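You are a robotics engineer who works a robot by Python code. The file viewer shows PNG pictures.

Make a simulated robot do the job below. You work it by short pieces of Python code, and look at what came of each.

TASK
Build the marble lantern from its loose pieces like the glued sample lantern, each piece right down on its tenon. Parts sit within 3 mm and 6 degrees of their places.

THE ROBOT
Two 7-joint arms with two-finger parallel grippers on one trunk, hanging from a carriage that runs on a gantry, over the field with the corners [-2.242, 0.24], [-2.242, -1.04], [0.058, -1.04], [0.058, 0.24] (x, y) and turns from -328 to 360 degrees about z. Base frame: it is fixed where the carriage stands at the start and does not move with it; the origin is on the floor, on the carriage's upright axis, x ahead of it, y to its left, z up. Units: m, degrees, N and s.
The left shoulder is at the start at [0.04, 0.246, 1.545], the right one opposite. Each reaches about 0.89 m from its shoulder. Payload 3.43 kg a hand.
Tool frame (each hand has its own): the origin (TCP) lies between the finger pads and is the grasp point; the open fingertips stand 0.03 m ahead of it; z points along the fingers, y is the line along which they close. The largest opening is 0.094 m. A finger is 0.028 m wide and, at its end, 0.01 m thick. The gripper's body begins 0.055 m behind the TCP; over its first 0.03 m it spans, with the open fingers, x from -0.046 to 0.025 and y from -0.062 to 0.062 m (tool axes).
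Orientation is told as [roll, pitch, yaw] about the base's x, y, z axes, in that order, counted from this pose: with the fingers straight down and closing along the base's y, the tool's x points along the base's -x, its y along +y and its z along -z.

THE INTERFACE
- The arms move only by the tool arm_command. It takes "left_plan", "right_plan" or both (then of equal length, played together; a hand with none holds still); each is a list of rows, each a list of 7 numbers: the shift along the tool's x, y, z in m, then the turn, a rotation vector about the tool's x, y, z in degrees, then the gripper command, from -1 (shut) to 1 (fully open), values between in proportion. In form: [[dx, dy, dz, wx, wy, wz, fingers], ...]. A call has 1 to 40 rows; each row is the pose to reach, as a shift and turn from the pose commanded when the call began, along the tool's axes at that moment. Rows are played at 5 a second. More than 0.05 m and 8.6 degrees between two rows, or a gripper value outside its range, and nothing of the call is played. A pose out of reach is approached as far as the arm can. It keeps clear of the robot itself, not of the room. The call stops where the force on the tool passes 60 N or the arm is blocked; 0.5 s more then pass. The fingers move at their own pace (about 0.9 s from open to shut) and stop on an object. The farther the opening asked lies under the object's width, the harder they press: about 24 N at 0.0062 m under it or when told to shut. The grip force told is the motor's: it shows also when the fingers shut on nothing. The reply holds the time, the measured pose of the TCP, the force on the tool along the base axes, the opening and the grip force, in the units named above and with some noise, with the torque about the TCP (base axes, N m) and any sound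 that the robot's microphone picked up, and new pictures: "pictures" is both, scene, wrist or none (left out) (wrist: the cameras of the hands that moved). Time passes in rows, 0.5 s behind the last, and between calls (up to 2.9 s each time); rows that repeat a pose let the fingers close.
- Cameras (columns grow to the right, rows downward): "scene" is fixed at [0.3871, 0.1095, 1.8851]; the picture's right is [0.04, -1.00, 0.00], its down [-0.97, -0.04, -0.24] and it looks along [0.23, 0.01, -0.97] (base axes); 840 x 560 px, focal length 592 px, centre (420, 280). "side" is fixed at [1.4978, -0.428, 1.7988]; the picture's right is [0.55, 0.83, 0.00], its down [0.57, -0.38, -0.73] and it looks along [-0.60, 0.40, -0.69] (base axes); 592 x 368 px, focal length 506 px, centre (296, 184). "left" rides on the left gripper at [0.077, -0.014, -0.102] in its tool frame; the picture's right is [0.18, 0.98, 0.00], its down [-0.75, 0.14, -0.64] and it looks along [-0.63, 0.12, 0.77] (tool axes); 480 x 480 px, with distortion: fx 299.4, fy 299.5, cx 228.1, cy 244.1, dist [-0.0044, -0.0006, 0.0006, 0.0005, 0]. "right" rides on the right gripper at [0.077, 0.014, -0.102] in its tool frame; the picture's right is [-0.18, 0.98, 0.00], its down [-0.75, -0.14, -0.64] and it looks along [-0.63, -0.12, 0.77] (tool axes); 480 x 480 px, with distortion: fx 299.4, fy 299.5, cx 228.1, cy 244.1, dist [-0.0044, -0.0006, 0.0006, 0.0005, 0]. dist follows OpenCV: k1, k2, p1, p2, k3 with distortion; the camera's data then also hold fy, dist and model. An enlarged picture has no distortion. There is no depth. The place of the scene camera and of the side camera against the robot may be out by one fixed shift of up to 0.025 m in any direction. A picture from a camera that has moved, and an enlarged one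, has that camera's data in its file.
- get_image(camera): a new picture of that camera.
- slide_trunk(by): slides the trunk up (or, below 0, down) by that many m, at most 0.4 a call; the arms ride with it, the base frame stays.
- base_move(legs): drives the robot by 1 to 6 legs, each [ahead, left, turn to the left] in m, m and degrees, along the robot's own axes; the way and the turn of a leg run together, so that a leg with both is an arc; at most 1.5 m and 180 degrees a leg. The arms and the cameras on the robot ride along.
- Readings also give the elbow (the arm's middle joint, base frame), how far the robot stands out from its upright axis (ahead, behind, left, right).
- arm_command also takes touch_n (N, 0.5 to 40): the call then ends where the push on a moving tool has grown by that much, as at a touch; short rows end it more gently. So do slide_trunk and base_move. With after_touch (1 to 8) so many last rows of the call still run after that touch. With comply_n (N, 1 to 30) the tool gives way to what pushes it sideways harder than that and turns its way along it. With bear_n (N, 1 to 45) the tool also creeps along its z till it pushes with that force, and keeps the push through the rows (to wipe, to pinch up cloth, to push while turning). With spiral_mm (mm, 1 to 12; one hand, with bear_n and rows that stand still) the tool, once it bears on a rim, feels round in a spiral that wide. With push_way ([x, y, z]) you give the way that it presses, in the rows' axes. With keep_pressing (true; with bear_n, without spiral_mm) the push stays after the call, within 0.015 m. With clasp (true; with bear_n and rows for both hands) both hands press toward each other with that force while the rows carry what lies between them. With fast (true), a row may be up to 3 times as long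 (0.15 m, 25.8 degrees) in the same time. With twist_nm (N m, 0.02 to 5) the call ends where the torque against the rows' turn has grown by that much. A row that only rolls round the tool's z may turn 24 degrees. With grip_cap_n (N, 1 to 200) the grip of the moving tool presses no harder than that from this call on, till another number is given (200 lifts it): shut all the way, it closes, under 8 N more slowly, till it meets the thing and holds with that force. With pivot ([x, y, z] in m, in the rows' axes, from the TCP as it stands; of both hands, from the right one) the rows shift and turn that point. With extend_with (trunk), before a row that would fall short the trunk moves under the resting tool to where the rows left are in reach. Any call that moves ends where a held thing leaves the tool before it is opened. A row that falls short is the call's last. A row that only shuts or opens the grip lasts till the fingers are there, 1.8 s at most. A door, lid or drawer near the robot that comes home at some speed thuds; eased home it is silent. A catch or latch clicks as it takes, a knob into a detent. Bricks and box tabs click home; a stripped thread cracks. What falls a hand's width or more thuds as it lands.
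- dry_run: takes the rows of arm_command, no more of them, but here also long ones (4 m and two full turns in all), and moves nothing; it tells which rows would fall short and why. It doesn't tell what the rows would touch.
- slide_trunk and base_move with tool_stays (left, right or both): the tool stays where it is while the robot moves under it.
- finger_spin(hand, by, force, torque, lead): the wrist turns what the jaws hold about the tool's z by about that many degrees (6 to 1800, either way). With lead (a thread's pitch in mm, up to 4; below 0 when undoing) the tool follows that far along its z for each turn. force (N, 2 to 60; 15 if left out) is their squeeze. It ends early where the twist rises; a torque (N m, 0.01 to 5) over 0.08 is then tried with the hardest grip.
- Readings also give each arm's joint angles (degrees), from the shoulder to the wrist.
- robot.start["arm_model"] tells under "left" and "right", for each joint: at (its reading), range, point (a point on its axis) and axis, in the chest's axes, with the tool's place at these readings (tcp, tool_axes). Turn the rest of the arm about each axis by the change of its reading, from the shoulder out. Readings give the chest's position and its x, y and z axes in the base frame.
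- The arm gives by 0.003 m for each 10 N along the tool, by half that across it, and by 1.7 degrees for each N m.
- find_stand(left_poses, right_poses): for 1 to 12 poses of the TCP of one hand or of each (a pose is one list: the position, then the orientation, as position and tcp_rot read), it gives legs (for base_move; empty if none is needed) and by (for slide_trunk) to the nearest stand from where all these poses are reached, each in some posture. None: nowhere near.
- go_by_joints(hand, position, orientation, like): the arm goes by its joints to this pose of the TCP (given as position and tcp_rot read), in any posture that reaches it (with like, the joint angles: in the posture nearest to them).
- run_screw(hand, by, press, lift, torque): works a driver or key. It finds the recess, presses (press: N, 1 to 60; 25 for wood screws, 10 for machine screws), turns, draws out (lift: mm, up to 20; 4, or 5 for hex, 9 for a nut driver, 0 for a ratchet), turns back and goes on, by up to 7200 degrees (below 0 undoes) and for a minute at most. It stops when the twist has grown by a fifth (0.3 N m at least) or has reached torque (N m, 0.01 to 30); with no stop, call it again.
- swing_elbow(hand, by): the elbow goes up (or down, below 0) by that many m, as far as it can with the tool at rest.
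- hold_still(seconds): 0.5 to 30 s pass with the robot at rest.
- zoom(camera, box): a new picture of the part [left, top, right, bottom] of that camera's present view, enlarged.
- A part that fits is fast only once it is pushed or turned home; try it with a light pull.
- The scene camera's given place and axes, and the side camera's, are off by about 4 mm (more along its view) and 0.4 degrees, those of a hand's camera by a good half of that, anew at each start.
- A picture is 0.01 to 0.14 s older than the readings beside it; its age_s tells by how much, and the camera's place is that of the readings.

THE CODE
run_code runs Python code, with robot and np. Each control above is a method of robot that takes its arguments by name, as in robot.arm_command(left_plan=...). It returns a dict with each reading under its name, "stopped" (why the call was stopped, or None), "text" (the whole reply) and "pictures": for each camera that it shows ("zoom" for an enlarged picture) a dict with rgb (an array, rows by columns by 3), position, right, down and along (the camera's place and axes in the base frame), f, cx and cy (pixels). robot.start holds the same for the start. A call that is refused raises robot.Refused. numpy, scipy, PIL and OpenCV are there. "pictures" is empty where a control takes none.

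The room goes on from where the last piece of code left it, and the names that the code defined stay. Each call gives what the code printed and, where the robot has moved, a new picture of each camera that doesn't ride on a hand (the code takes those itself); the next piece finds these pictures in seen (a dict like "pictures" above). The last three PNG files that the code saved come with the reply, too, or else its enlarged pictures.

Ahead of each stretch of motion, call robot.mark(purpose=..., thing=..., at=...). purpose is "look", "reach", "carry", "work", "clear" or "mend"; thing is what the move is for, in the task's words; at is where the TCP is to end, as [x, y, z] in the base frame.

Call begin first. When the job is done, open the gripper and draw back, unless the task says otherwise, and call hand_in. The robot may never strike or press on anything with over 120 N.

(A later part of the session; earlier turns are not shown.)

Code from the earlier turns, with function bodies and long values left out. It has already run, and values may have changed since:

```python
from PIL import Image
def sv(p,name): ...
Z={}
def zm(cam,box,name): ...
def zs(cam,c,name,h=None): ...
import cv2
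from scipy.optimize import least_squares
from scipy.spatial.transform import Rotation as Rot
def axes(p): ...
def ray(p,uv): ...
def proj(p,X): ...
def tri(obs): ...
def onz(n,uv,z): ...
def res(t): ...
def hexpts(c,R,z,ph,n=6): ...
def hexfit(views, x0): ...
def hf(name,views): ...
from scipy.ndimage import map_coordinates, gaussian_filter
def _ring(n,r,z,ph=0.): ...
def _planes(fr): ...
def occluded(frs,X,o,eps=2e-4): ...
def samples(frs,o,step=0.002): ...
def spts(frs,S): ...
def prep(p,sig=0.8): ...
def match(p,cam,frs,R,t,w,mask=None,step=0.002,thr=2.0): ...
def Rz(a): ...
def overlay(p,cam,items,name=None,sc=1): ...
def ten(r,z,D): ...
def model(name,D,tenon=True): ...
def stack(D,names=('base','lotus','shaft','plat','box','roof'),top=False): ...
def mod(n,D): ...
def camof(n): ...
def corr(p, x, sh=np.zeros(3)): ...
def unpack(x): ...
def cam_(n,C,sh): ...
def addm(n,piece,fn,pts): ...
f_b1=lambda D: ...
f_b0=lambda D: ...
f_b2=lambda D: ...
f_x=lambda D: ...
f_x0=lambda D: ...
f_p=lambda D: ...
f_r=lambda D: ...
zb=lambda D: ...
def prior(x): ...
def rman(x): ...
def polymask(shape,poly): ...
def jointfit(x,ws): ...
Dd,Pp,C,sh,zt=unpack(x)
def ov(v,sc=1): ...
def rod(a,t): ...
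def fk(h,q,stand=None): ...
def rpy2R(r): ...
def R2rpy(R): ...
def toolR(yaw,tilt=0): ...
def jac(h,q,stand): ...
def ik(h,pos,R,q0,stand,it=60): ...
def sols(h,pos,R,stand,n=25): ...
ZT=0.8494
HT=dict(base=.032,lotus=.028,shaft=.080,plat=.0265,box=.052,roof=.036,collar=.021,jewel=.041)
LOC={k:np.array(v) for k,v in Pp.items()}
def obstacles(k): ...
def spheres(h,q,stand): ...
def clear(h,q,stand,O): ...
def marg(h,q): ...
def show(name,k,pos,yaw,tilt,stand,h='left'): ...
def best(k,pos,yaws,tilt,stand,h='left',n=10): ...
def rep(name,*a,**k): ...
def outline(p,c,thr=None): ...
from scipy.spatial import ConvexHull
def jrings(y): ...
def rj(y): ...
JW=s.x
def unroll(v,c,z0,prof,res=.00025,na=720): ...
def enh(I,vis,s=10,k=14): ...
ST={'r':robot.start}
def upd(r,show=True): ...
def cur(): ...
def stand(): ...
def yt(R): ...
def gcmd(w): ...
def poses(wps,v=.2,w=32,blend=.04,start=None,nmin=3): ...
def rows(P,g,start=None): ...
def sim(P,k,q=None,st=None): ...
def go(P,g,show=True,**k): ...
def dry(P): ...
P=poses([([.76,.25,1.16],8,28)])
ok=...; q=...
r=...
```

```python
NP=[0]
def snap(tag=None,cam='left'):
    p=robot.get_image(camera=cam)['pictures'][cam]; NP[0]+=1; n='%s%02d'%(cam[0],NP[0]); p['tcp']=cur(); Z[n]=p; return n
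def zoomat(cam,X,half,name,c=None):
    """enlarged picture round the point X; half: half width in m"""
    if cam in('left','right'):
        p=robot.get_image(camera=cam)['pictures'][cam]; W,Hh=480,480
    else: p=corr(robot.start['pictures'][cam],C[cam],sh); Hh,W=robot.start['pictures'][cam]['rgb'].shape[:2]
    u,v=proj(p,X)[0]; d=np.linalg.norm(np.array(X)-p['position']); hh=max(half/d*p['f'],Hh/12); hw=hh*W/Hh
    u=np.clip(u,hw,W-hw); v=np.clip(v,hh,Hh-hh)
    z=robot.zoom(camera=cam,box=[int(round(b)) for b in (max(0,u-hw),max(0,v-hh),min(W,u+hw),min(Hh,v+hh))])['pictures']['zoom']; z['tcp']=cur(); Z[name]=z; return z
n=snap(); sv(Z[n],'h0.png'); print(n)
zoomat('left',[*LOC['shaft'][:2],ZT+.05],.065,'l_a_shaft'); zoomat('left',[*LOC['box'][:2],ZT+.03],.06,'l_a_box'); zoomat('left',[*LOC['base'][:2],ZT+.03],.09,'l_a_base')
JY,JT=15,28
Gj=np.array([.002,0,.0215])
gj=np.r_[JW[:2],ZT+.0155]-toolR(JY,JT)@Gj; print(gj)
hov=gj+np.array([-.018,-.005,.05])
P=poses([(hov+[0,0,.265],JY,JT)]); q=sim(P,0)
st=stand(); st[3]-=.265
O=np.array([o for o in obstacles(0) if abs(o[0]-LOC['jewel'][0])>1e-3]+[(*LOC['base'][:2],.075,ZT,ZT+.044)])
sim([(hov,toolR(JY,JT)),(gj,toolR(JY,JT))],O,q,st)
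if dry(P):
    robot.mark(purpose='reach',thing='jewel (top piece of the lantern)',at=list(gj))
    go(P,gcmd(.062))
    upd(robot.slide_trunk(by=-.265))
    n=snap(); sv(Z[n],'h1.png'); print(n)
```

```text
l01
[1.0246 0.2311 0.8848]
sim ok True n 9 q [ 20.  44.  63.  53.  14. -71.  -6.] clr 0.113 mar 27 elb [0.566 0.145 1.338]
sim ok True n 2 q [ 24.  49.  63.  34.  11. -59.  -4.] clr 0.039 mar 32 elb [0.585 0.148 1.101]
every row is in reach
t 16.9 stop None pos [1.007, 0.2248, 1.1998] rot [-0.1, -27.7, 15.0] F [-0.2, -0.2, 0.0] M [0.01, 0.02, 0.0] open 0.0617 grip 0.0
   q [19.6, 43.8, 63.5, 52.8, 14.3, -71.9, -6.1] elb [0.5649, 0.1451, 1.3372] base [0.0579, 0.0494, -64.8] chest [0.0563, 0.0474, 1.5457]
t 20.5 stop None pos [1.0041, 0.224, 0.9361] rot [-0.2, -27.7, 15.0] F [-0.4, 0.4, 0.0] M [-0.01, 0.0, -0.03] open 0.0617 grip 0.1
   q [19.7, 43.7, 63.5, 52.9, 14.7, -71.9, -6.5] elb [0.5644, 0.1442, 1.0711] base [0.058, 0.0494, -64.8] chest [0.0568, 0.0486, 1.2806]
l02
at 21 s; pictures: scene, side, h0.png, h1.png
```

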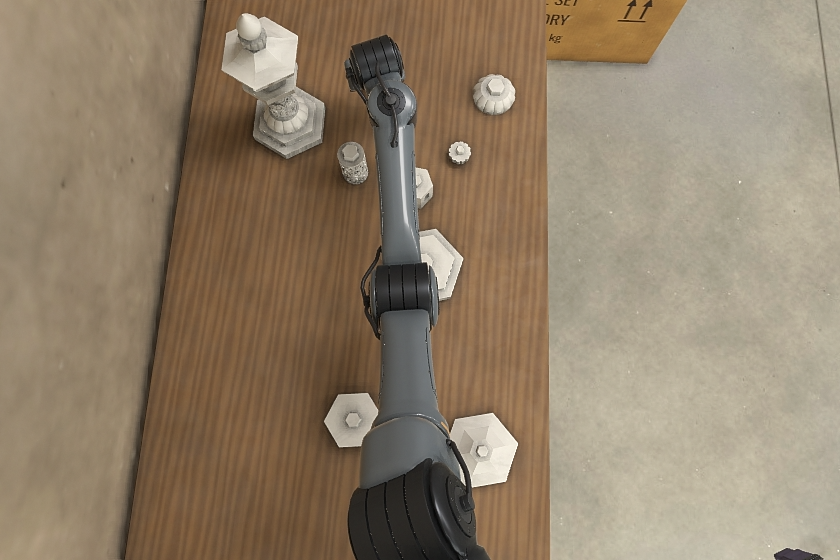

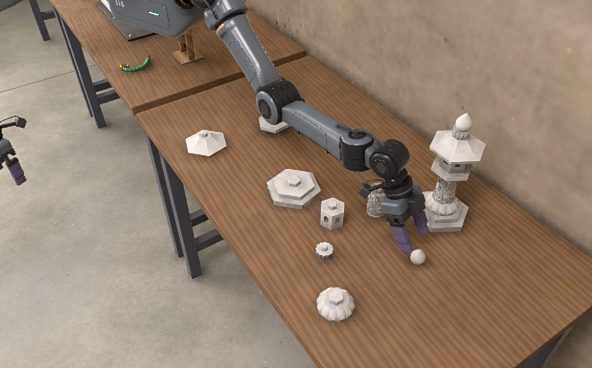

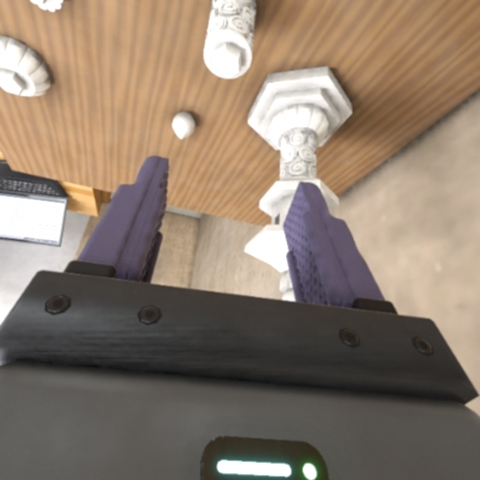

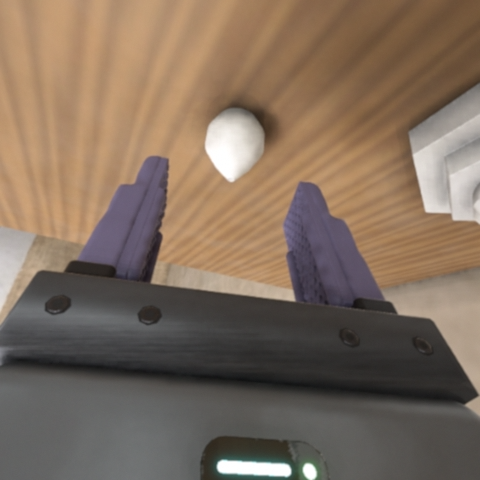

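```python
zoomat('left',[*JW[:2],ZT+.02],.035,'l_b_jewel'); zm('left',[380,90,480,230],'l_b_sample')
# fix the sizes, add the jewel as a model
DF=dict(Dd); 
def jmodel():
    rg=jrings(JW); return [(0,rg[i][0],rg[i][1],rg[i+1][0],rg[i+1][1],'') for i in range(4)]
def jsil(cam,R,t,n=40):
    """silhouette points of the jewel in its own frame"""
    X=np.vstack([hexpts([0,0],r,z,0,72) for r,z in jrings(JW)]); q=proj(cam,X@R.T+t); hv=ConvexHull(q).vertices
    A=X[hv];B=X[np.roll(hv,-1)]; L=np.linalg.norm(A-B,axis=1); Xs=[];Ts=[]
    for a,b,l in zip(A,B,L):
        m=max(1,int(l/.0015))
        for u in (np.arange(m)+.5)/m: Xs.append(a+(b-a)*u); Ts.append((b-a)/l)
    return np.array(Xs),np.array(Ts)
def edges(p,cam,X,T,w,mask=None,thr=2.0):
    q=proj(cam,X); d=proj(cam,X+1e-4*T)-q; d/=np.linalg.norm(d,axis=1)[:,None]; n=np.c_[-d[:,1],d[:,0]]
    G=prep(p); h,wd=G.shape[1:]
    ok=(q[:,0]>w+2)&(q[:,0]<wd-w-2)&(q[:,1]>w+2)&(q[:,1]<h-w-2)&((X-cam['position'])@cam['along']>0.02)
    if mask is not None: ok&=mask[np.clip(q[:,1].astype(int),0,h-1),np.clip(q[:,0].astype(int),0,wd-1)]
    idx=np.where(ok)[0]; q,n,d=q[ok],n[ok],d[ok]
    if len(idx)==0: return idx,q,n
    ss=np.arange(-w-1,w+1.01,.5); prof=0; po=0 if 'dist' in p else .5
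    for u in (-2,0,2):
        P=q[:,None]+ss[None,:,None]*n[:,None]+u*d[:,None]-.5
        prof=prof+np.stack([map_coordinates(G[k],[P[...,1],P[...,0]],order=1,mode='nearest') for k in range(3)],-1)/3
    g=np.linalg.norm(prof[:,2:]-prof[:,:-2],axis=2); s2=ss[1:-1]
    k=np.argmax((g*np.exp(-.5*(s2/w)**2))[:,1:-1],1)+1; i=np.arange(len(k))
    a,b,c=g[i,k-1],g[i,k],g[i,k+1]; good=(b>thr)&(b>=a)&(b>=c)
    off=s2[k]+.25*(a-c)/np.minimum(a-2*b+c,-1e-9)
    return idx[good],(q+off[:,None]*n)[good],n[good]
def local(name,cam,R,t,step=.0015):
    if isinstance(name,str) and name=='jewel': return jsil(cam,R,t)
    frs=mod(name,DF) if isinstance(name,str) else name
    S=samples(frs,R.T@(np.array(cam['position'])-t),step); T=S[:,4:7]; return spts(frs,S),T/np.linalg.norm(T,axis=1)[:,None]
def fmask(p,grow=6):
    """False on the purple fingers and the dark gripper body"""
    if '_m' not in p:
        im=gaussian_filter(p['rgb'].astype(float),(2,2,0)); m=((im[...,2]>im[...,1]+9)&(im[...,2]>im[...,0]+2))|((im.max(2)<75)&(im[...,2]>im[...,0]-8))
        m=cv2.morphologyEx(m.astype(np.uint8),cv2.MORPH_OPEN,np.ones((5,5),np.uint8))
        p['_m']=~cv2.dilate(m,np.ones((2*grow+1,)*2,np.uint8)).astype(bool)
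    return p['_m']
def draw(v,cam,items,sc=1):
    im=cv2.resize(Z[v]['rgb'],None,fx=sc,fy=sc,interpolation=cv2.INTER_CUBIC).copy()
    for nm,R,t in items:
        X,T=local(nm,cam,R,t,.0008); X=X@R.T+t; X=X[(X-cam['position'])@cam['along']>.02]
        for u,w in proj(cam,X)*sc:
            if 0<=u<im.shape[1]-1 and 0<=w<im.shape[0]-1: im[int(w):int(w)+1+(nm=='jewel'),int(u):int(u)+1+(nm=='jewel')]=(255,0,0)
    return im
def item(n): return (n,Rz(LOC[n][2]),np.r_[LOC[n][:2],ZT])
its=[item(n) for n in ['jewel','sample','shaft','lotus','collar']]
Image.fromarray(np.hstack([draw('l01',cam_('l01',C,sh),its,2),draw('l02',cam_('l02',C,sh),its,2)])).save('o1.png')
Image.fromarray(np.hstack([draw(v,cam_(v,C,sh),its) for v in ['l_a_shaft','l_b_jewel','l_b_sample']])).save('o2.png')
print(Z['l02']['position'],Z['l_b_jewel']['position'],cur()[0]+cur()[1]@[.077,-.014,-.102])
```

```text
l_b_sample (480, 480, 3) {'position': array([0.8965, 0.1811, 0.9897]), 'right': array([-0.4101,  0.9078, -0.0881]), 'down': array([0.3181, 0.2328, 0.919 ]), 'along': array([ 0.8548,  0.3488, -0.3842]), 'f': 1020.4, 'cx': -389.7, 'cy': 528.0, 'age_s': 0.044}
[0.8965 0.1811 0.9897] [0.8965 0.1811 0.9897] [0.896  0.1809 0.9907]
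at 21 s; pictures: l_b_sample.png, o1.png, o2.png
```

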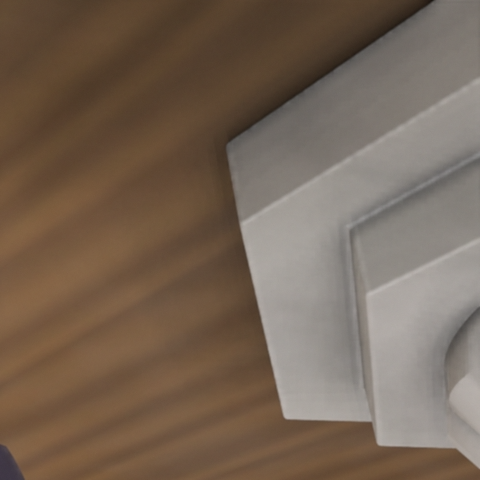

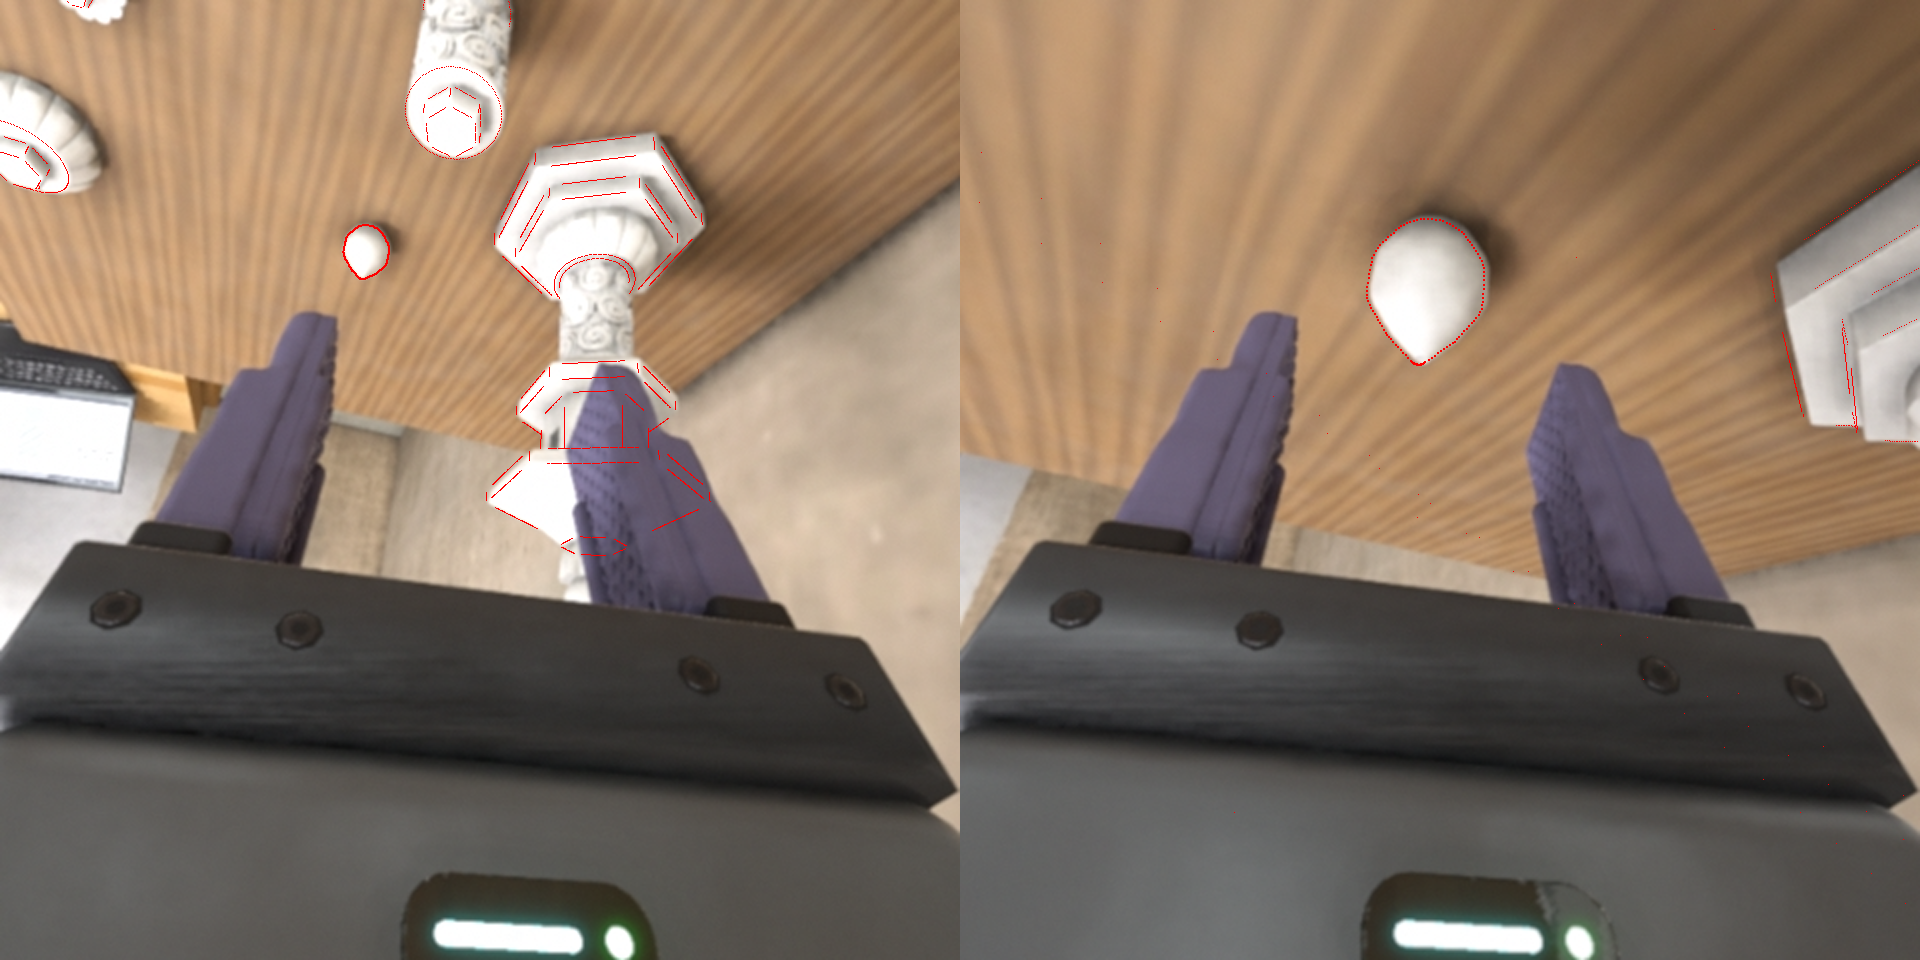

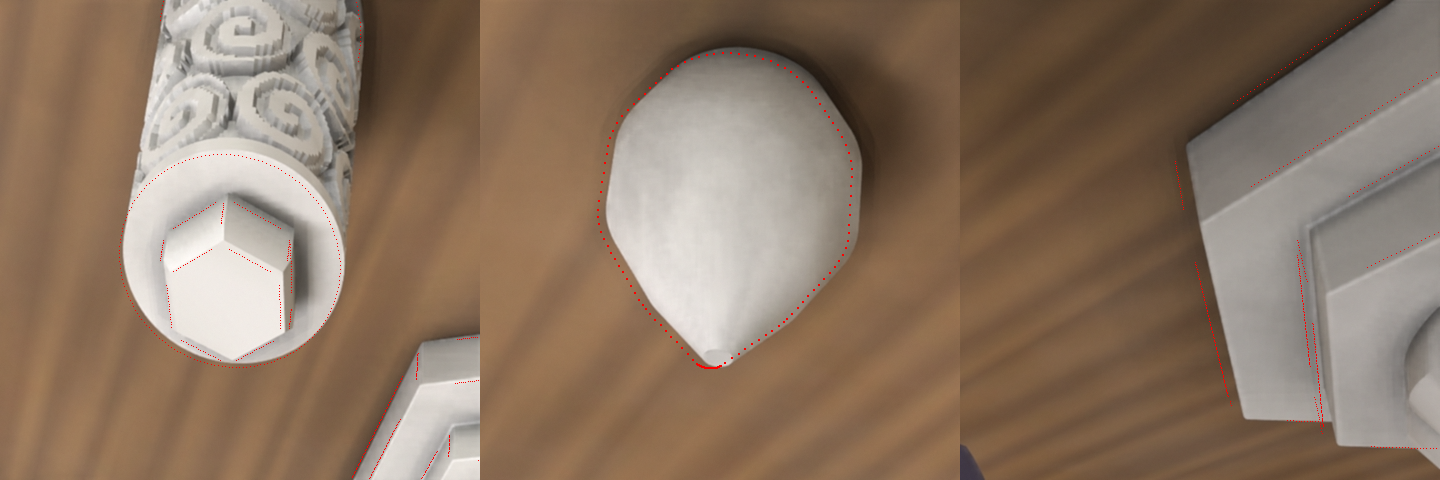

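```python
LOC0={k:v.copy() for k,v in LOC.items()}; LOC0['jewel'][:2]=JW[:2]; ZT0=ZT; CW=np.array([.8,.15,ZT0])
def wpose(n,W,loc=None):
    l=LOC0[n] if loc is None else loc; Rw=Rz(W[3]); return Rw@Rz(l[2]),CW+Rw@(np.r_[l[:2],ZT0]-CW)+W[:3]
CV=[('p0','l_base',['base']),('p1','l_a_shaft',['shaft','sample']),('p1','l01',['sample','jewel','lotus']),('p2','l_b_jewel',['jewel']),('p2','l_b_sample',['sample']),('q0','r_base',['base']),('q0','r_box',['box'])]
CAL=dict(W=np.zeros(4),left=C['left'].copy(),right=C['right'].copy(),N={})
def hcam(v,g=None,cal=None):
    cal=cal or CAL; c=corr(Z[v],cal[camof(v)])
    return corr(c,cal['N'][g]) if g in cal['N'] else c
def calib(ws=(10,5,3)):
    gs=sorted({g for g,v,o in CV})
    def un(y): return dict(W=y[:4],left=y[4:10],right=y[10:16],N={g:y[16+6*i:22+6*i] for i,g in enumerate(gs)})
    y=np.r_[CAL['W'],CAL['left'],CAL['right'],np.concatenate([CAL['N'].get(g,np.zeros(6)) for g in gs])]
    sg=np.r_[.004,.004,.004,.3,[.0017]*3,[.2]*3,[.0017]*3,[.2]*3,np.tile([.0005]*3+[.1]*3,len(gs))]
    for w in ws:
        cal=un(y); M=[]
        for g,v,os_ in CV:
            cam=hcam(v,g,cal); ww=max(2,int(w*min(1,Z[v]['f']/1000)))
            for o in os_:
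                R,t=wpose(o,cal['W']); X,T=local(o,cam,R,t); i,q,n=edges(Z[v],cam,X@R.T+t,T@R.T,ww,fmask(Z[v]))
                if len(i)>5: M.append((g,v,o,X[i],q,n))
        def r(y,wt=None):
            cal=un(y); out=[]
            for g,v,o,X,q,n in M:
                R,t=wpose(o,cal['W']); cam=hcam(v,g,cal); d=np.linalg.norm(t-cam['position'])
                out.append(((proj(cam,X@R.T+t)-q)*n).sum(1)*d/cam['f']*1000)
            if wt is None: return out
            return np.r_[np.concatenate(out)*wt,y/sg]
        for it in range(3):
            E=r(y); wt=np.concatenate([np.sqrt(8/len(e))/.25/(1+(e/.4)**2)**.75 for e in E])
            s=least_squares(r,y,x_scale=sg,args=(wt,),max_nfev=4); y=s.x
    CAL.update(un(y)); sd=np.sqrt(np.diag(np.linalg.inv(s.jac.T@s.jac)))
    print('med mm',[(m[1],m[2],len(e),round(float(np.median(abs(e))),2)) for m,e in zip(M,r(y))])
    print('W',CAL['W'],sd[:4]);print('left',CAL['left'],sd[4:10])
    for g in gs: print(g,CAL['N'][g])
calib()
```

```text
med mm [('l_base', 'base', 319, 0.07), ('l_a_shaft', 'shaft', 175, 0.08), ('l_a_shaft', 'sample', 84, 0.06), ('l01', 'sample', 696, 0.38), ('l01', 'jewel', 102, 0.43), ('l01', 'lotus', 75, 0.77), ('l_b_jewel', 'jewel', 80, 0.06), ('l_b_sample', 'sample', 68, 0.28), ('r_base', 'base', 627, 0.15), ('r_box', 'box', 260, 0.04)]
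W [-0.0005  0.0008 -0.0007  0.1184] [0.0011 0.0012 0.0011 0.0856]
left [-0.0001  0.0006  0.0005 -0.0026  0.0765 -0.1393] [0.0012 0.0011 0.0011 0.0866 0.0895 0.0768]
p0 [ 0.0001 -0.0001 -0.0001  0.0216 -0.0055  0.0132]
p1 [-0.      0.0003  0.0004  0.0025 -0.0332  0.0404]
p2 [-0.0001 -0.0001 -0.0003 -0.0248  0.0578 -0.0885]
q0 [-0.     -0.0001  0.      0.0248 -0.0307 -0.0245]
at 21 s; pictures: none, as the robot has not moved
```

```python
zm('left',[110,130,350,370],'l_b_f'); Z['l_b_f']['tcp']=cur()
def fingers(v,cam,op,sc=2):
    p,R=Z[v]['tcp']; im=cv2.resize(Z[v]['rgb'],None,fx=sc,fy=sc,interpolation=cv2.INTER_CUBIC).copy()
    for s_ in (1,-1):
        y=s_*op/2
        for a,b in [((.014,y,.03),(-.014,y,.03)),((.014,y,.03),(.014,y,-.04)),((-.014,y,.03),(-.014,y,-.04)),((.014,y,.03),(.014,y+s_*.01,.03))]:
            for u,w in proj(cam,np.linspace(a,b,60)@R.T+p)*sc:
                if 0<=u<im.shape[1] and 0<=w<im.shape[0]: im[int(w),int(u)]=(0,255,0)
    return im
Image.fromarray(fingers('l_b_f',hcam('l_b_f'),.0617)).save('o1.png')
zoomat('side',cur()[0],.05,'s_b_f')
Image.fromarray(fingers('s_b_f',cam_('s_b_f',C,sh+CAL['W'][:3]),.0617)).save('o2.png')
```

```text
l_b_f (480, 480, 3) {'position': array([0.8965, 0.1811, 0.9897]), 'right': array([-0.4101,  0.9078, -0.0881]), 'down': array([0.3181, 0.2328, 0.919 ]), 'along': array([ 0.8548,  0.3488, -0.3842]), 'f': 597.8, 'cx': 236.2, 'cy': 228.4, 'age_s': 0.044}
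at 21 s; pictures: l_b_f.png, o1.png, o2.png
```

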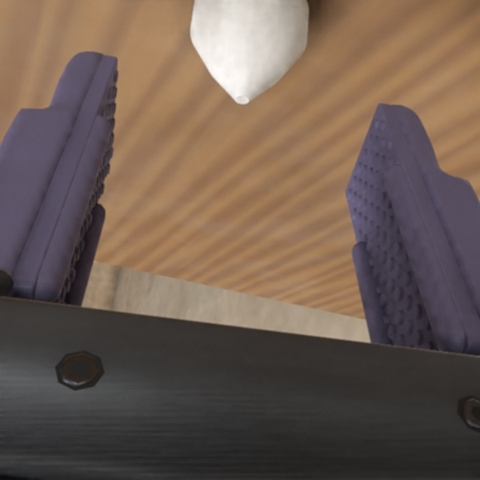

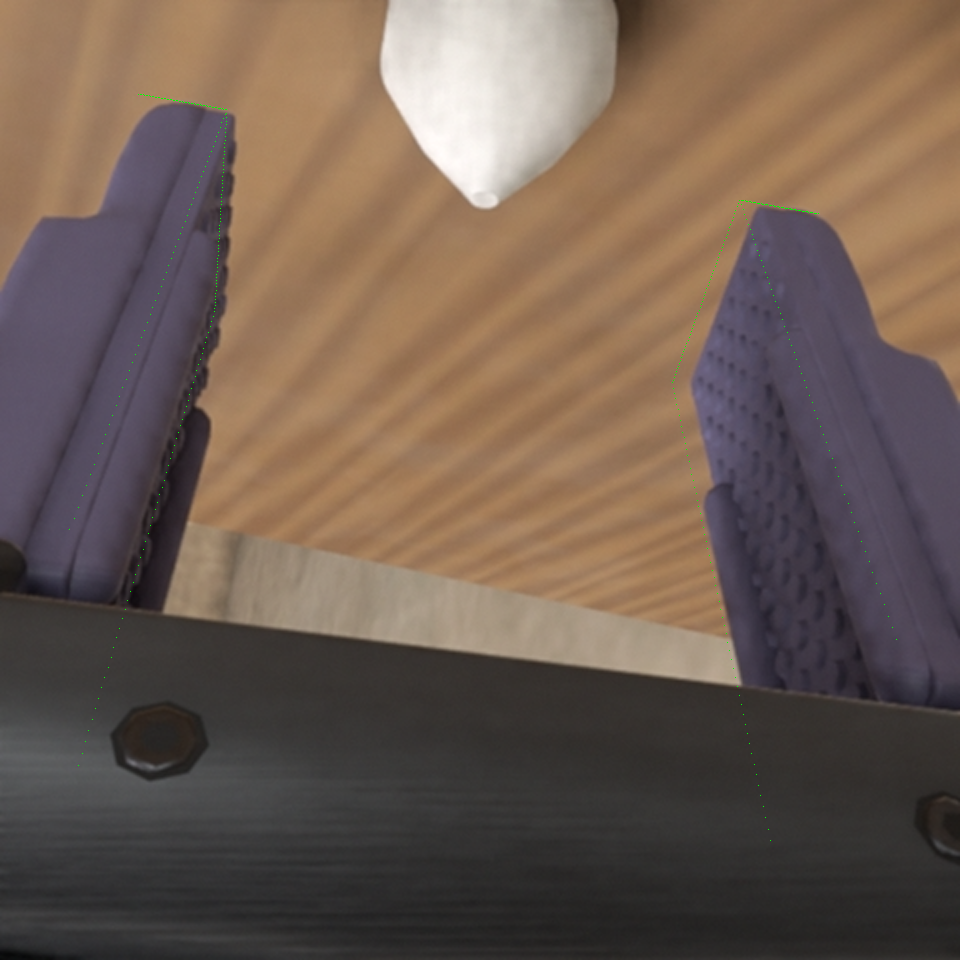

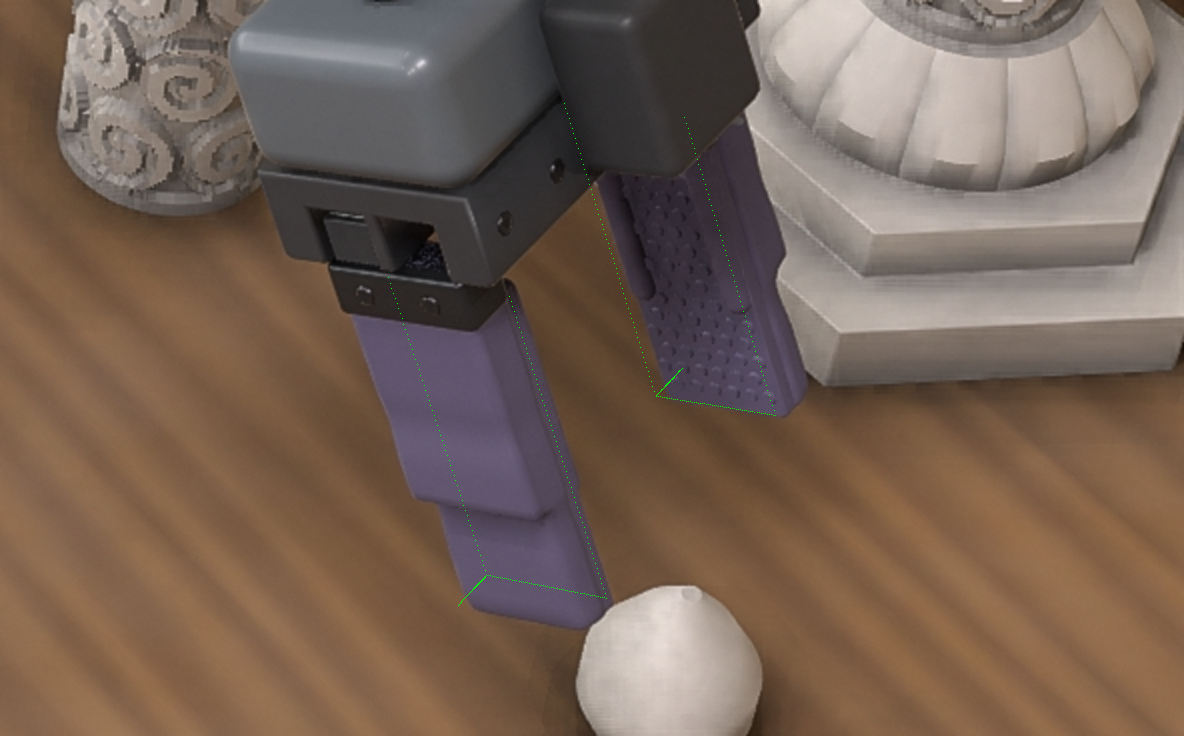

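```python
import inspect
PRI=dict(mu=np.r_[np.zeros(4),-.0017,.0003,0,np.zeros(9)],sg=np.r_[.004,.004,.004,.3,.0003,.0007,.0012,[.2]*3,[.0017]*3,[.2]*3])
def calib(ws=(10,5,3),quiet=False):
    gs=sorted({g for g,v,o in CV})
    def un(y): return dict(W=y[:4],left=y[4:10],right=y[10:16],N={g:y[16+6*i:22+6*i] for i,g in enumerate(gs)})
    y=np.r_[CAL['W'],CAL['left'],CAL['right'],np.concatenate([CAL['N'].get(g,np.zeros(6)) for g in gs])]
    sg=np.r_[PRI['sg'],np.tile([.0005]*3+[.1]*3,len(gs))]; mu=np.r_[PRI['mu'],np.zeros(6*len(gs))]
    for w in ws:
        cal=un(y); M=[]
        for g,v,os_ in CV:
            cam=hcam(v,g,cal); ww=max(2,int(w*min(1,Z[v]['f']/1000)))
            for o in os_:
                R,t=wpose(o,cal['W']); X,T=local(o,cam,R,t); i,q,n=edges(Z[v],cam,X@R.T+t,T@R.T,ww,fmask(Z[v]))
                if len(i)>5: M.append((g,v,o,X[i],q,n))
        def r(y,wt=None):
            cal=un(y); out=[]
            for g,v,o,X,q,n in M:
                R,t=wpose(o,cal['W']); cam=hcam(v,g,cal); d=np.linalg.norm(t-cam['position'])
                out.append(((proj(cam,X@R.T+t)-q)*n).sum(1)*d/cam['f']*1000)
            if wt is None: return out
            return np.r_[np.concatenate(out)*wt,(y-mu)/sg]
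        for it in range(3):
            E=r(y); wt=np.concatenate([np.sqrt(8/len(e))/.25/(1+(e/.4)**2)**.75 for e in E])
            s=least_squares(r,y,x_scale=sg,args=(wt,),max_nfev=4); y=s.x
    CAL.update(un(y)); sd=np.sqrt(np.diag(np.linalg.inv(s.jac.T@s.jac)))
    print('med mm',[(m[1],m[2],len(e),round(float(np.median(abs(e))),2)) for m,e in zip(M,r(y))])
    print('W',CAL['W'],sd[:4]);print('left',CAL['left'],sd[4:10])
    if not quiet:
        for g in gs: print(g,CAL['N'][g])
CV[2]=('p1','l01',['jewel'])
calib()
def place_of(n):
    R,t=wpose(n,CAL['W']); return t,np.degrees(np.arctan2(R[1,0],R[0,0]))
tj=place_of('jewel')[0]
Gj=np.array([.003,0,.0215])
gj=tj+[0,0,.0155]-toolR(JY,JT)@Gj; print(tj,gj,'lowest corner',(gj+toolR(JY,JT)@[.014,0,.03])[2]-tj[2])
P=poses([(gj+[-.003,-.001,.018],JY,JT),(gj,JY,JT)],v=.06)
if dry(P):
    robot.mark(purpose='reach',thing='jewel (top piece of the lantern)',at=list(gj))
    go(P,np.linspace(gcmd(.062),gcmd(.05),len(P)))
    print(cur()[0]-gj)
    n=snap(); sv(Z[n],'h0.png')
```

```text
med mm [('l_base', 'base', 322, 0.08), ('l_a_shaft', 'shaft', 167, 0.06), ('l_a_shaft', 'sample', 83, 0.08), ('l01', 'jewel', 91, 0.29), ('l_b_jewel', 'jewel', 102, 0.06), ('l_b_sample', 'sample', 185, 0.07), ('r_base', 'base', 614, 0.15), ('r_box', 'box', 257, 0.04)]
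W [-0.0006 -0.001  -0.0001  0.0462] [0.0009 0.0006 0.0008 0.0859]
left [-0.0017  0.0003  0.0006 -0.0414  0.0152 -0.1421] [0.0003 0.0006 0.0009 0.0926 0.0882 0.0857]
p0 [ 0.0001 -0.0001 -0.0002  0.0226 -0.0072  0.014 ]
p1 [ 0.      0.0001  0.0001 -0.0288  0.0311 -0.0433]
p2 [-0.0001  0.      0.0002 -0.0041 -0.0201 -0.0063]
q0 [-0.0001 -0.0001 -0.      0.0191 -0.0447 -0.0161]
[1.032  0.2324 0.8493] [1.0248 0.2304 0.8852] lowest corner 0.00283075827005419
every row is in reach
t 22.8 stop None pos [1.0267, 0.2313, 0.8851] rot [0.2, -28.3, 14.8] F [0.0, -0.6, 0.6] M [0.01, -0.03, 0.0] open 0.0545 grip 0.0
   q [24.3, 49.7, 62.3, 32.8, 10.9, -58.0, -4.0] elb [0.5859, 0.1459, 1.1037] base [0.058, 0.0494, -64.8] chest [0.0569, 0.0486, 1.2805]
[ 0.0019  0.0009 -0.0001]
at 23 s; pictures: scene, side, h0.png
```

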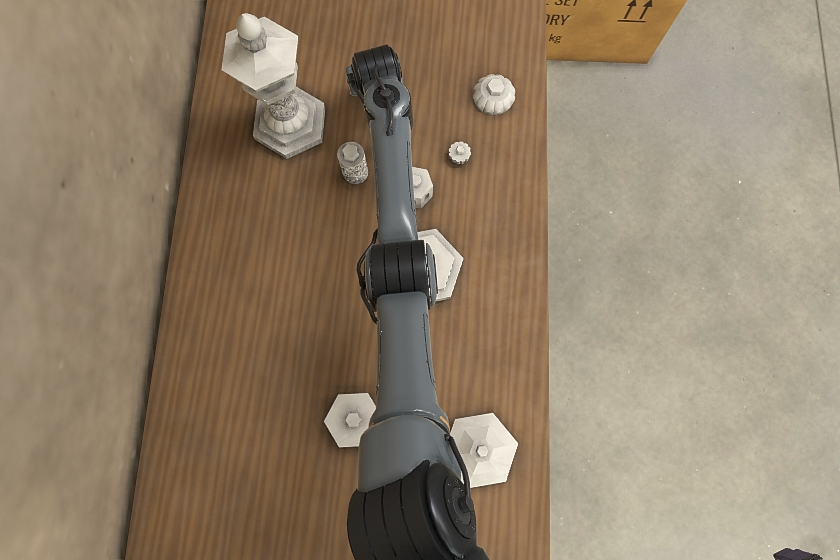

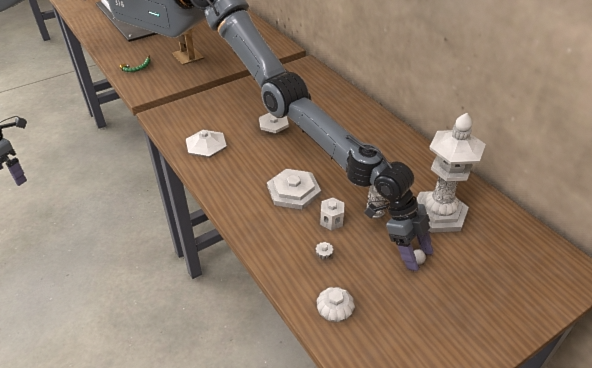

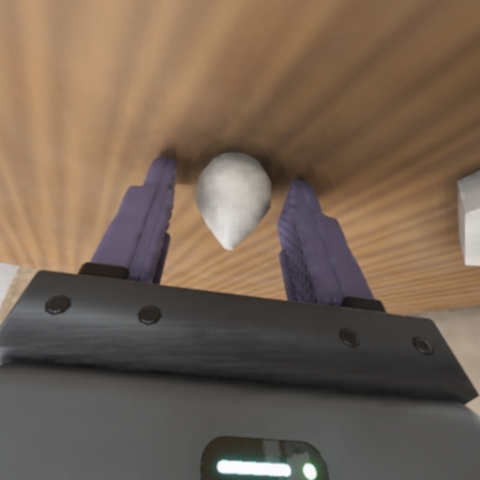

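```python
def fitpose(name,views,R,t,sg=(.002,.002,.002,2,2,3),ws=(12,6,3),masks=None,quiet=False):
    """views: [(picture name, camera)]"""
    sg=np.array(sg,float); y=np.zeros(6); R0_,t0=R.copy(),np.array(t,float)
    def un(y): return Rot.from_rotvec(np.radians(y[3:])).as_matrix()@R0_,t0+y[:3]
    for w in ws:
        R,t=un(y); M=[]
        for v,cam in views:
            X,T=local(name,cam,R,t,.001); m=fmask(Z[v])
            if masks and v in masks: m=m&masks[v]
            pxmm=cam['f']/np.linalg.norm(t-cam['position'])/1000
            i,q,n=edges(Z[v],cam,X@R.T+t,T@R.T,max(2,int(round(w*pxmm/5))),m)
            if len(i)>4: M.append((cam,X[i],q,n,pxmm))
        def r(y,wt=None):
            R,t=un(y); out=[((proj(cam,X@R.T+t)-q)*n).sum(1)/k for cam,X,q,n,k in M]
            return out if wt is None else np.r_[np.concatenate(out)*wt,y/sg]
        for it in range(3):
            wt=np.concatenate([np.sqrt(12/len(e))/.15/(1+(e/(.05*w+.1))**2)**.75 for e in r(y)])
            s=least_squares(r,y,x_scale=sg,args=(wt,),max_nfev=4); y=s.x
    R,t=un(y); sd=np.sqrt(np.diag(np.linalg.inv(s.jac.T@s.jac)))
    if not quiet: print(name if isinstance(name,str) else 'fit','t',t,'d mm',(y[:3]*1000).round(2),'lean',np.degrees(R[:2,2]).round(2),'yaw %.2f'%np.degrees(np.arctan2(R[1,0],R[0,0])),'sd',(sd[:3]*1000).round(2),sd[3:].round(2),[(len(e),round(float(np.median(abs(e))),2)) for e in r(y)])
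    return R,t
def fcam(v):
    """fixed camera in the robot's frame"""
    c=cam_(v,C,sh); W=CAL['W']; Rw=Rz(W[3])
    c.update(position=CW+Rw@(c['position']-CW)+W[:3],right=Rw@c['right'],down=Rw@c['down'],along=Rw@c['along']); return c
def cam_any(v): return hcam(v) if v[0] in 'lr' else fcam(v)
HOLD={}
def hold(R,t):
    p,Rt=cur(); HOLD['R']=Rt.T@R; HOLD['t']=Rt.T@(t-p)
def held():
    p,Rt=cur(); return Rt@HOLD['R'],p+Rt@HOLD['t']
robot.mark(purpose='reach',thing='jewel (top piece of the lantern)',at=list(cur()[0]))
upd(robot.arm_command(left_plan=[[0,0,0,0,0,0,-1]]))
zoomat('left',tj+[0,0,.02],.035,'l_c_jewel'); zoomat('side',tj+[0,0,.02],.04,'s_c_jewel')
Rj,tj2=fitpose('jewel',[(v,cam_any(v)) for v in ['l_c_jewel','s_c_jewel']],np.eye(3),tj,sg=(.002,.002,.0005,1,1,.01))
hold(Rj,tj2); print(HOLD['t'])
Image.fromarray(draw('l_c_jewel',hcam('l_c_jewel'),[('jewel',Rj,tj2)])).save('o1.png')
tc,yc=place_of('collar')
if .03<ST['r']['left_opening']<.037:
    Rt=toolR(20,JT); goal=tc+[0,0,HT['collar']+.012+.009]-Rt@HOLD['t']; p0=cur()[0]
    P=poses([(p0+[-.005,-.003,.06],JY,JT),(goal+[0,0,.025],20,JT),(goal,20,JT)],v=.16,blend=.03)
    O=np.array([o for o in obstacles(0) if abs(o[0]-1.0326)>1e-3]); sim(P,O)
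    if dry(P):
        robot.mark(purpose='carry',thing='jewel onto the collar',at=list(goal-[0,0,.021]))
        go(P,-1); print(cur()[0]-goal)
        zoomat('left',tc+[0,0,.04],.05,'l_d'); zoomat('side',tc+[0,0,.04],.05,'s_d')
        Image.fromarray(draw('l_d',hcam('l_d'),[('jewel',*held()),('collar',Rz(yc),tc)],2)).save('o2.png')
        Image.fromarray(draw('s_d',fcam('s_d'),[('jewel',*held()),('collar',Rz(yc),tc)],2)).save('o3.png')
```

```text
t 23.4 stop None pos [1.0267, 0.2313, 0.8852] rot [0.2, -28.3, 14.8] F [0.0, -0.6, -0.5] M [0.01, 0.03, -0.03] open 0.0335 grip 24.5
   q [24.3, 49.7, 62.3, 32.8, 10.9, -58.0, -4.0] elb [0.5859, 0.1459, 1.1037] base [0.058, 0.0494, -64.8] chest [0.0569, 0.0486, 1.2805]
jewel t [1.032  0.2318 0.8491] d mm [-0.   -0.62 -0.18] lean [0.57 0.06] yaw -0.00 sd [0.14 0.15 0.06] [0.37 0.45 0.01] [(81, 0.04), (15, 0.04)]
[ 0.0125 -0.001   0.0342]
sim ok True n 11 q [  7.  30.  36.  86.  37. -89.  10.] clr 0.040 mar 24 elb [0.488 0.144 1.   ]
every row is in reach
t 26.1 stop None pos [0.8895, 0.0586, 0.9268] rot [0.2, -27.9, 19.9] F [-0.1, -0.4, -1.1] M [-0.01, 0.03, 0.03] open 0.0335 grip 24.1
   q [6.5, 29.7, 36.5, 85.3, 36.0, -89.0, 9.8] elb [0.4872, 0.1432, 0.9987] base [0.058, 0.0494, -64.8] chest [0.0569, 0.0486, 1.2805]
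[ 0.0012  0.0007 -0.0006]
at 26 s; pictures: scene, side, o1.png, o2.png, o3.png
```

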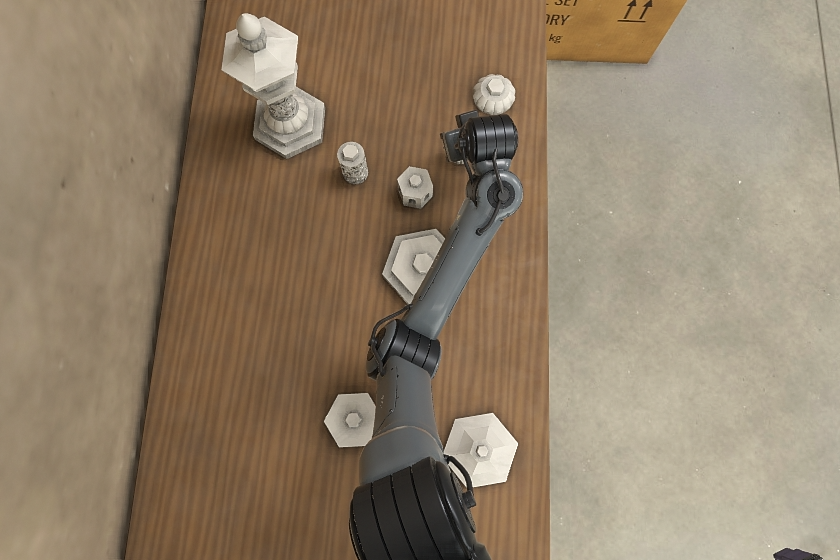

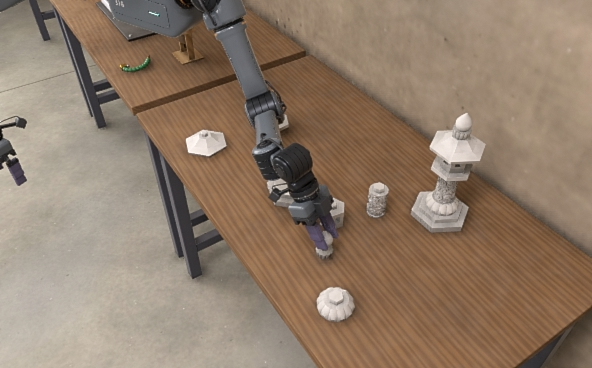

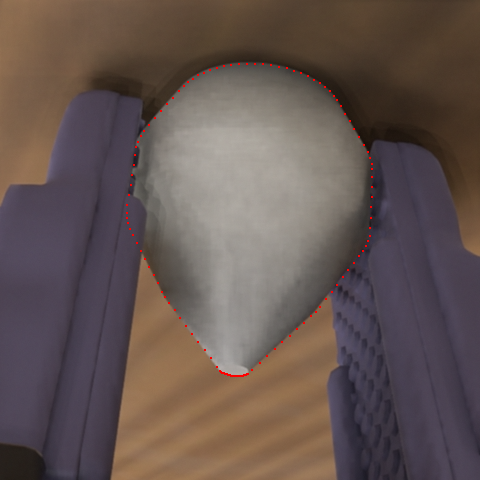

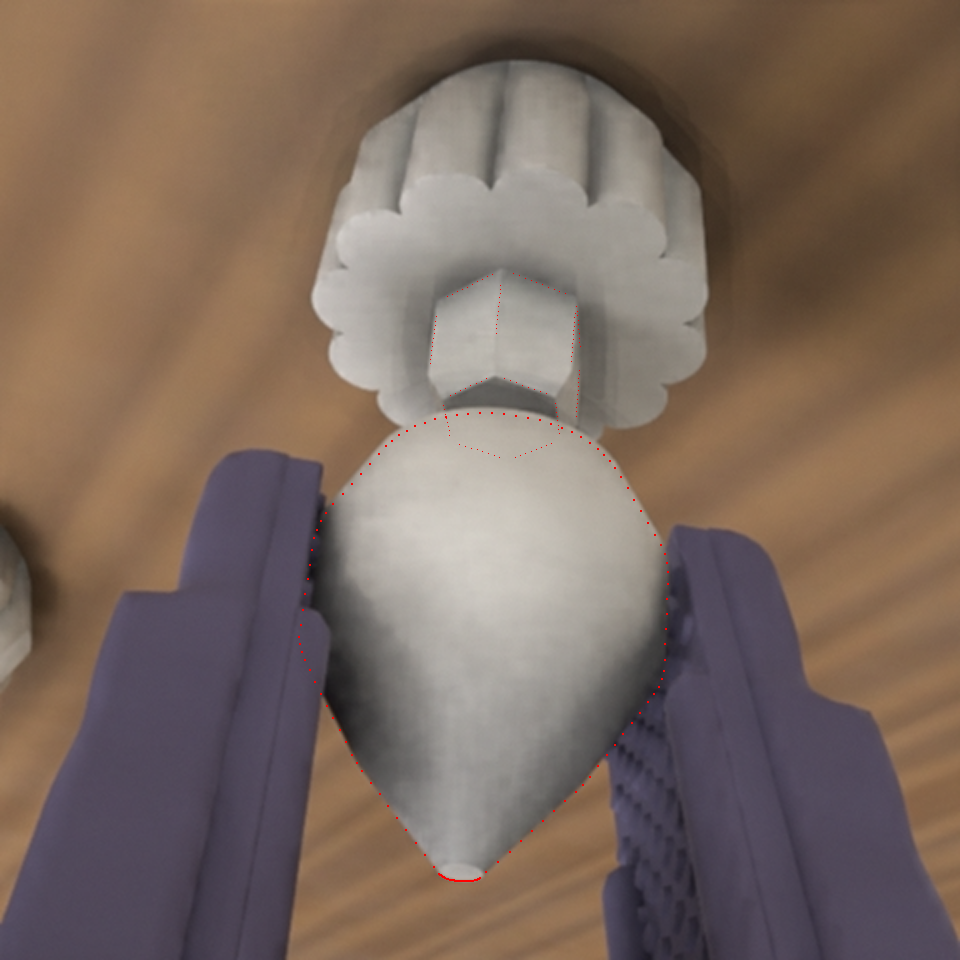

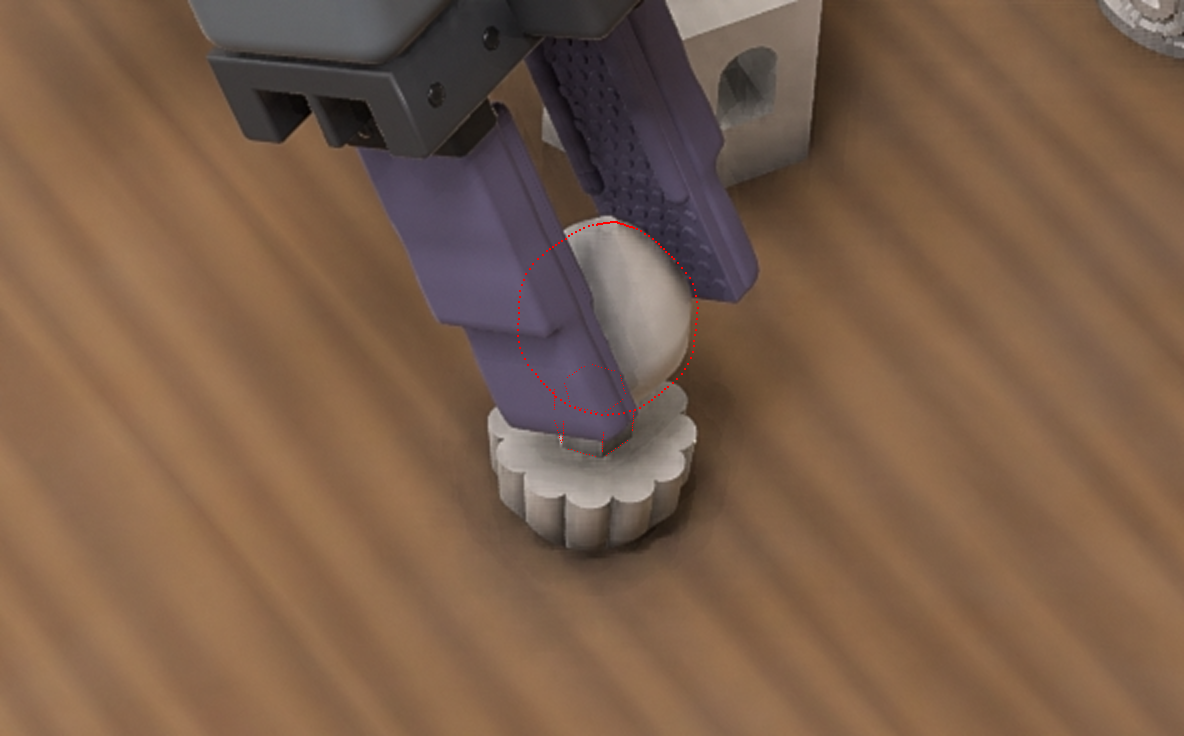

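```python
_local0=local
LOBE=[.0160,.0050]
def lobes(par=None):
    rc,rl=par if par is not None else LOBE; X=[];T=[]
    for k in range(12):
        a=np.radians(15+30*k)
        for b in np.radians(np.linspace(-50,50,7)):
            X.append([rc*np.cos(a)+rl*np.cos(a+b),rc*np.sin(a)+rl*np.sin(a+b),DF['chh']]); T.append([-np.sin(a+b),np.cos(a+b),0])
    return np.array(X),np.array(T)
def local(name,cam,R,t,step=.0015):
    if isinstance(name,str) and name in('collar','collarJ'):
        X2,T2=lobes(); o=R.T@(np.array(cam['position'])-t)
        if name=='collarJ':
            frs=[(0,a[1],a[2]+DF['chh'],a[3],a[4]+DF['chh']) for a in jmodel()]; k=~occluded(frs,X2,o,eps=-.001); return X2[k],T2[k]
        X,T=_local0(name,cam,R,t,step); k=~occluded(mod('collar',DF)[1:],X2,o); return np.r_[X,X2[k]],np.r_[T,T2[k]]
    return _local0(name,cam,R,t,step)
# lobe sizes from the first scene picture
cam=fcam('c_collar'); R=Rz(yc); par=np.r_[LOBE,0,0,0]
for w in (12,6,3):
    X,T=lobes(par[:2]); i,q,n=edges(Z['c_collar'],cam,X@Rz(yc+par[4]).T+tc+[par[2],par[3],0],T@R.T,w)
    s=least_squares(lambda p:((proj(cam,lobes(p[:2])[0][i]@Rz(yc+p[4]).T+tc+[p[2],p[3],0])-q)*n).sum(1),par,x_scale=[1e-3]*4+[1],loss='cauchy'); par=s.x
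print(par,np.median(abs(s.fun)),yc); LOBE=list(par[:2]); yc+=par[4]
def hullmask(v,cam,name,R,t,grow=8):
    frs=jmodel() if name=='jewel' else ([(0,.021,0,.021,.021)]+mod('collar',DF)[1:] if name=='collar' else mod(name,DF))
    m=np.zeros(Z[v]['rgb'].shape[:2],np.uint8)
    for f in frs:
        n=f[0] or 36; X=np.r_[_ring(n,f[1],f[2]),_ring(n,f[3],f[4])]@R.T+t
        cv2.fillConvexPoly(m,cv2.convexHull(np.clip(proj(cam,X),-5000,5000).astype(np.int32)),1)
    return ~cv2.dilate(m,np.ones((2*grow+1,)*2,np.uint8)).astype(bool)
vs=[(v,cam_any(v)) for v in ['l_d','s_d']]
Rj,tj=fitpose('jewel',vs,*held(),sg=(.001,.001,.001,2,2,.01))
Rc,tc2=fitpose('collar',vs,Rz(yc),tc,sg=(.002,.002,.0005,.1,.1,2),masks={v:hullmask(v,c,'jewel',Rj,tj) for v,c in vs})
print('offset mm',(tj-tc2)*1000)
Image.fromarray(draw('l_d',hcam('l_d'),[('jewel',Rj,tj),('collar',Rc,tc2)],2)).save('o2.png')
```

```text
[ 0.0159  0.0052 -0.0001 -0.      0.21  ] 0.07676541097386816 36.746719959477275
jewel t [0.8935 0.0588 0.8912] d mm [-1.01 -0.64  0.48] lean [0.53 0.41] yaw 5.10 sd [0.15 0.14 0.06] [0.36 0.48 0.01] [(81, 0.02), (19, 0.07)]
collar t [0.8933 0.0585 0.8493] d mm [-0.02 -0.06  0.03] lean [0.01 0.01] yaw 36.93 sd [0.07 0.06 0.07] [0.09 0.1  0.27] [(98, 0.05), (55, 0.05)]
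offset mm [ 0.1612  0.2548 41.8412]
at 26 s; pictures: o2.png
```

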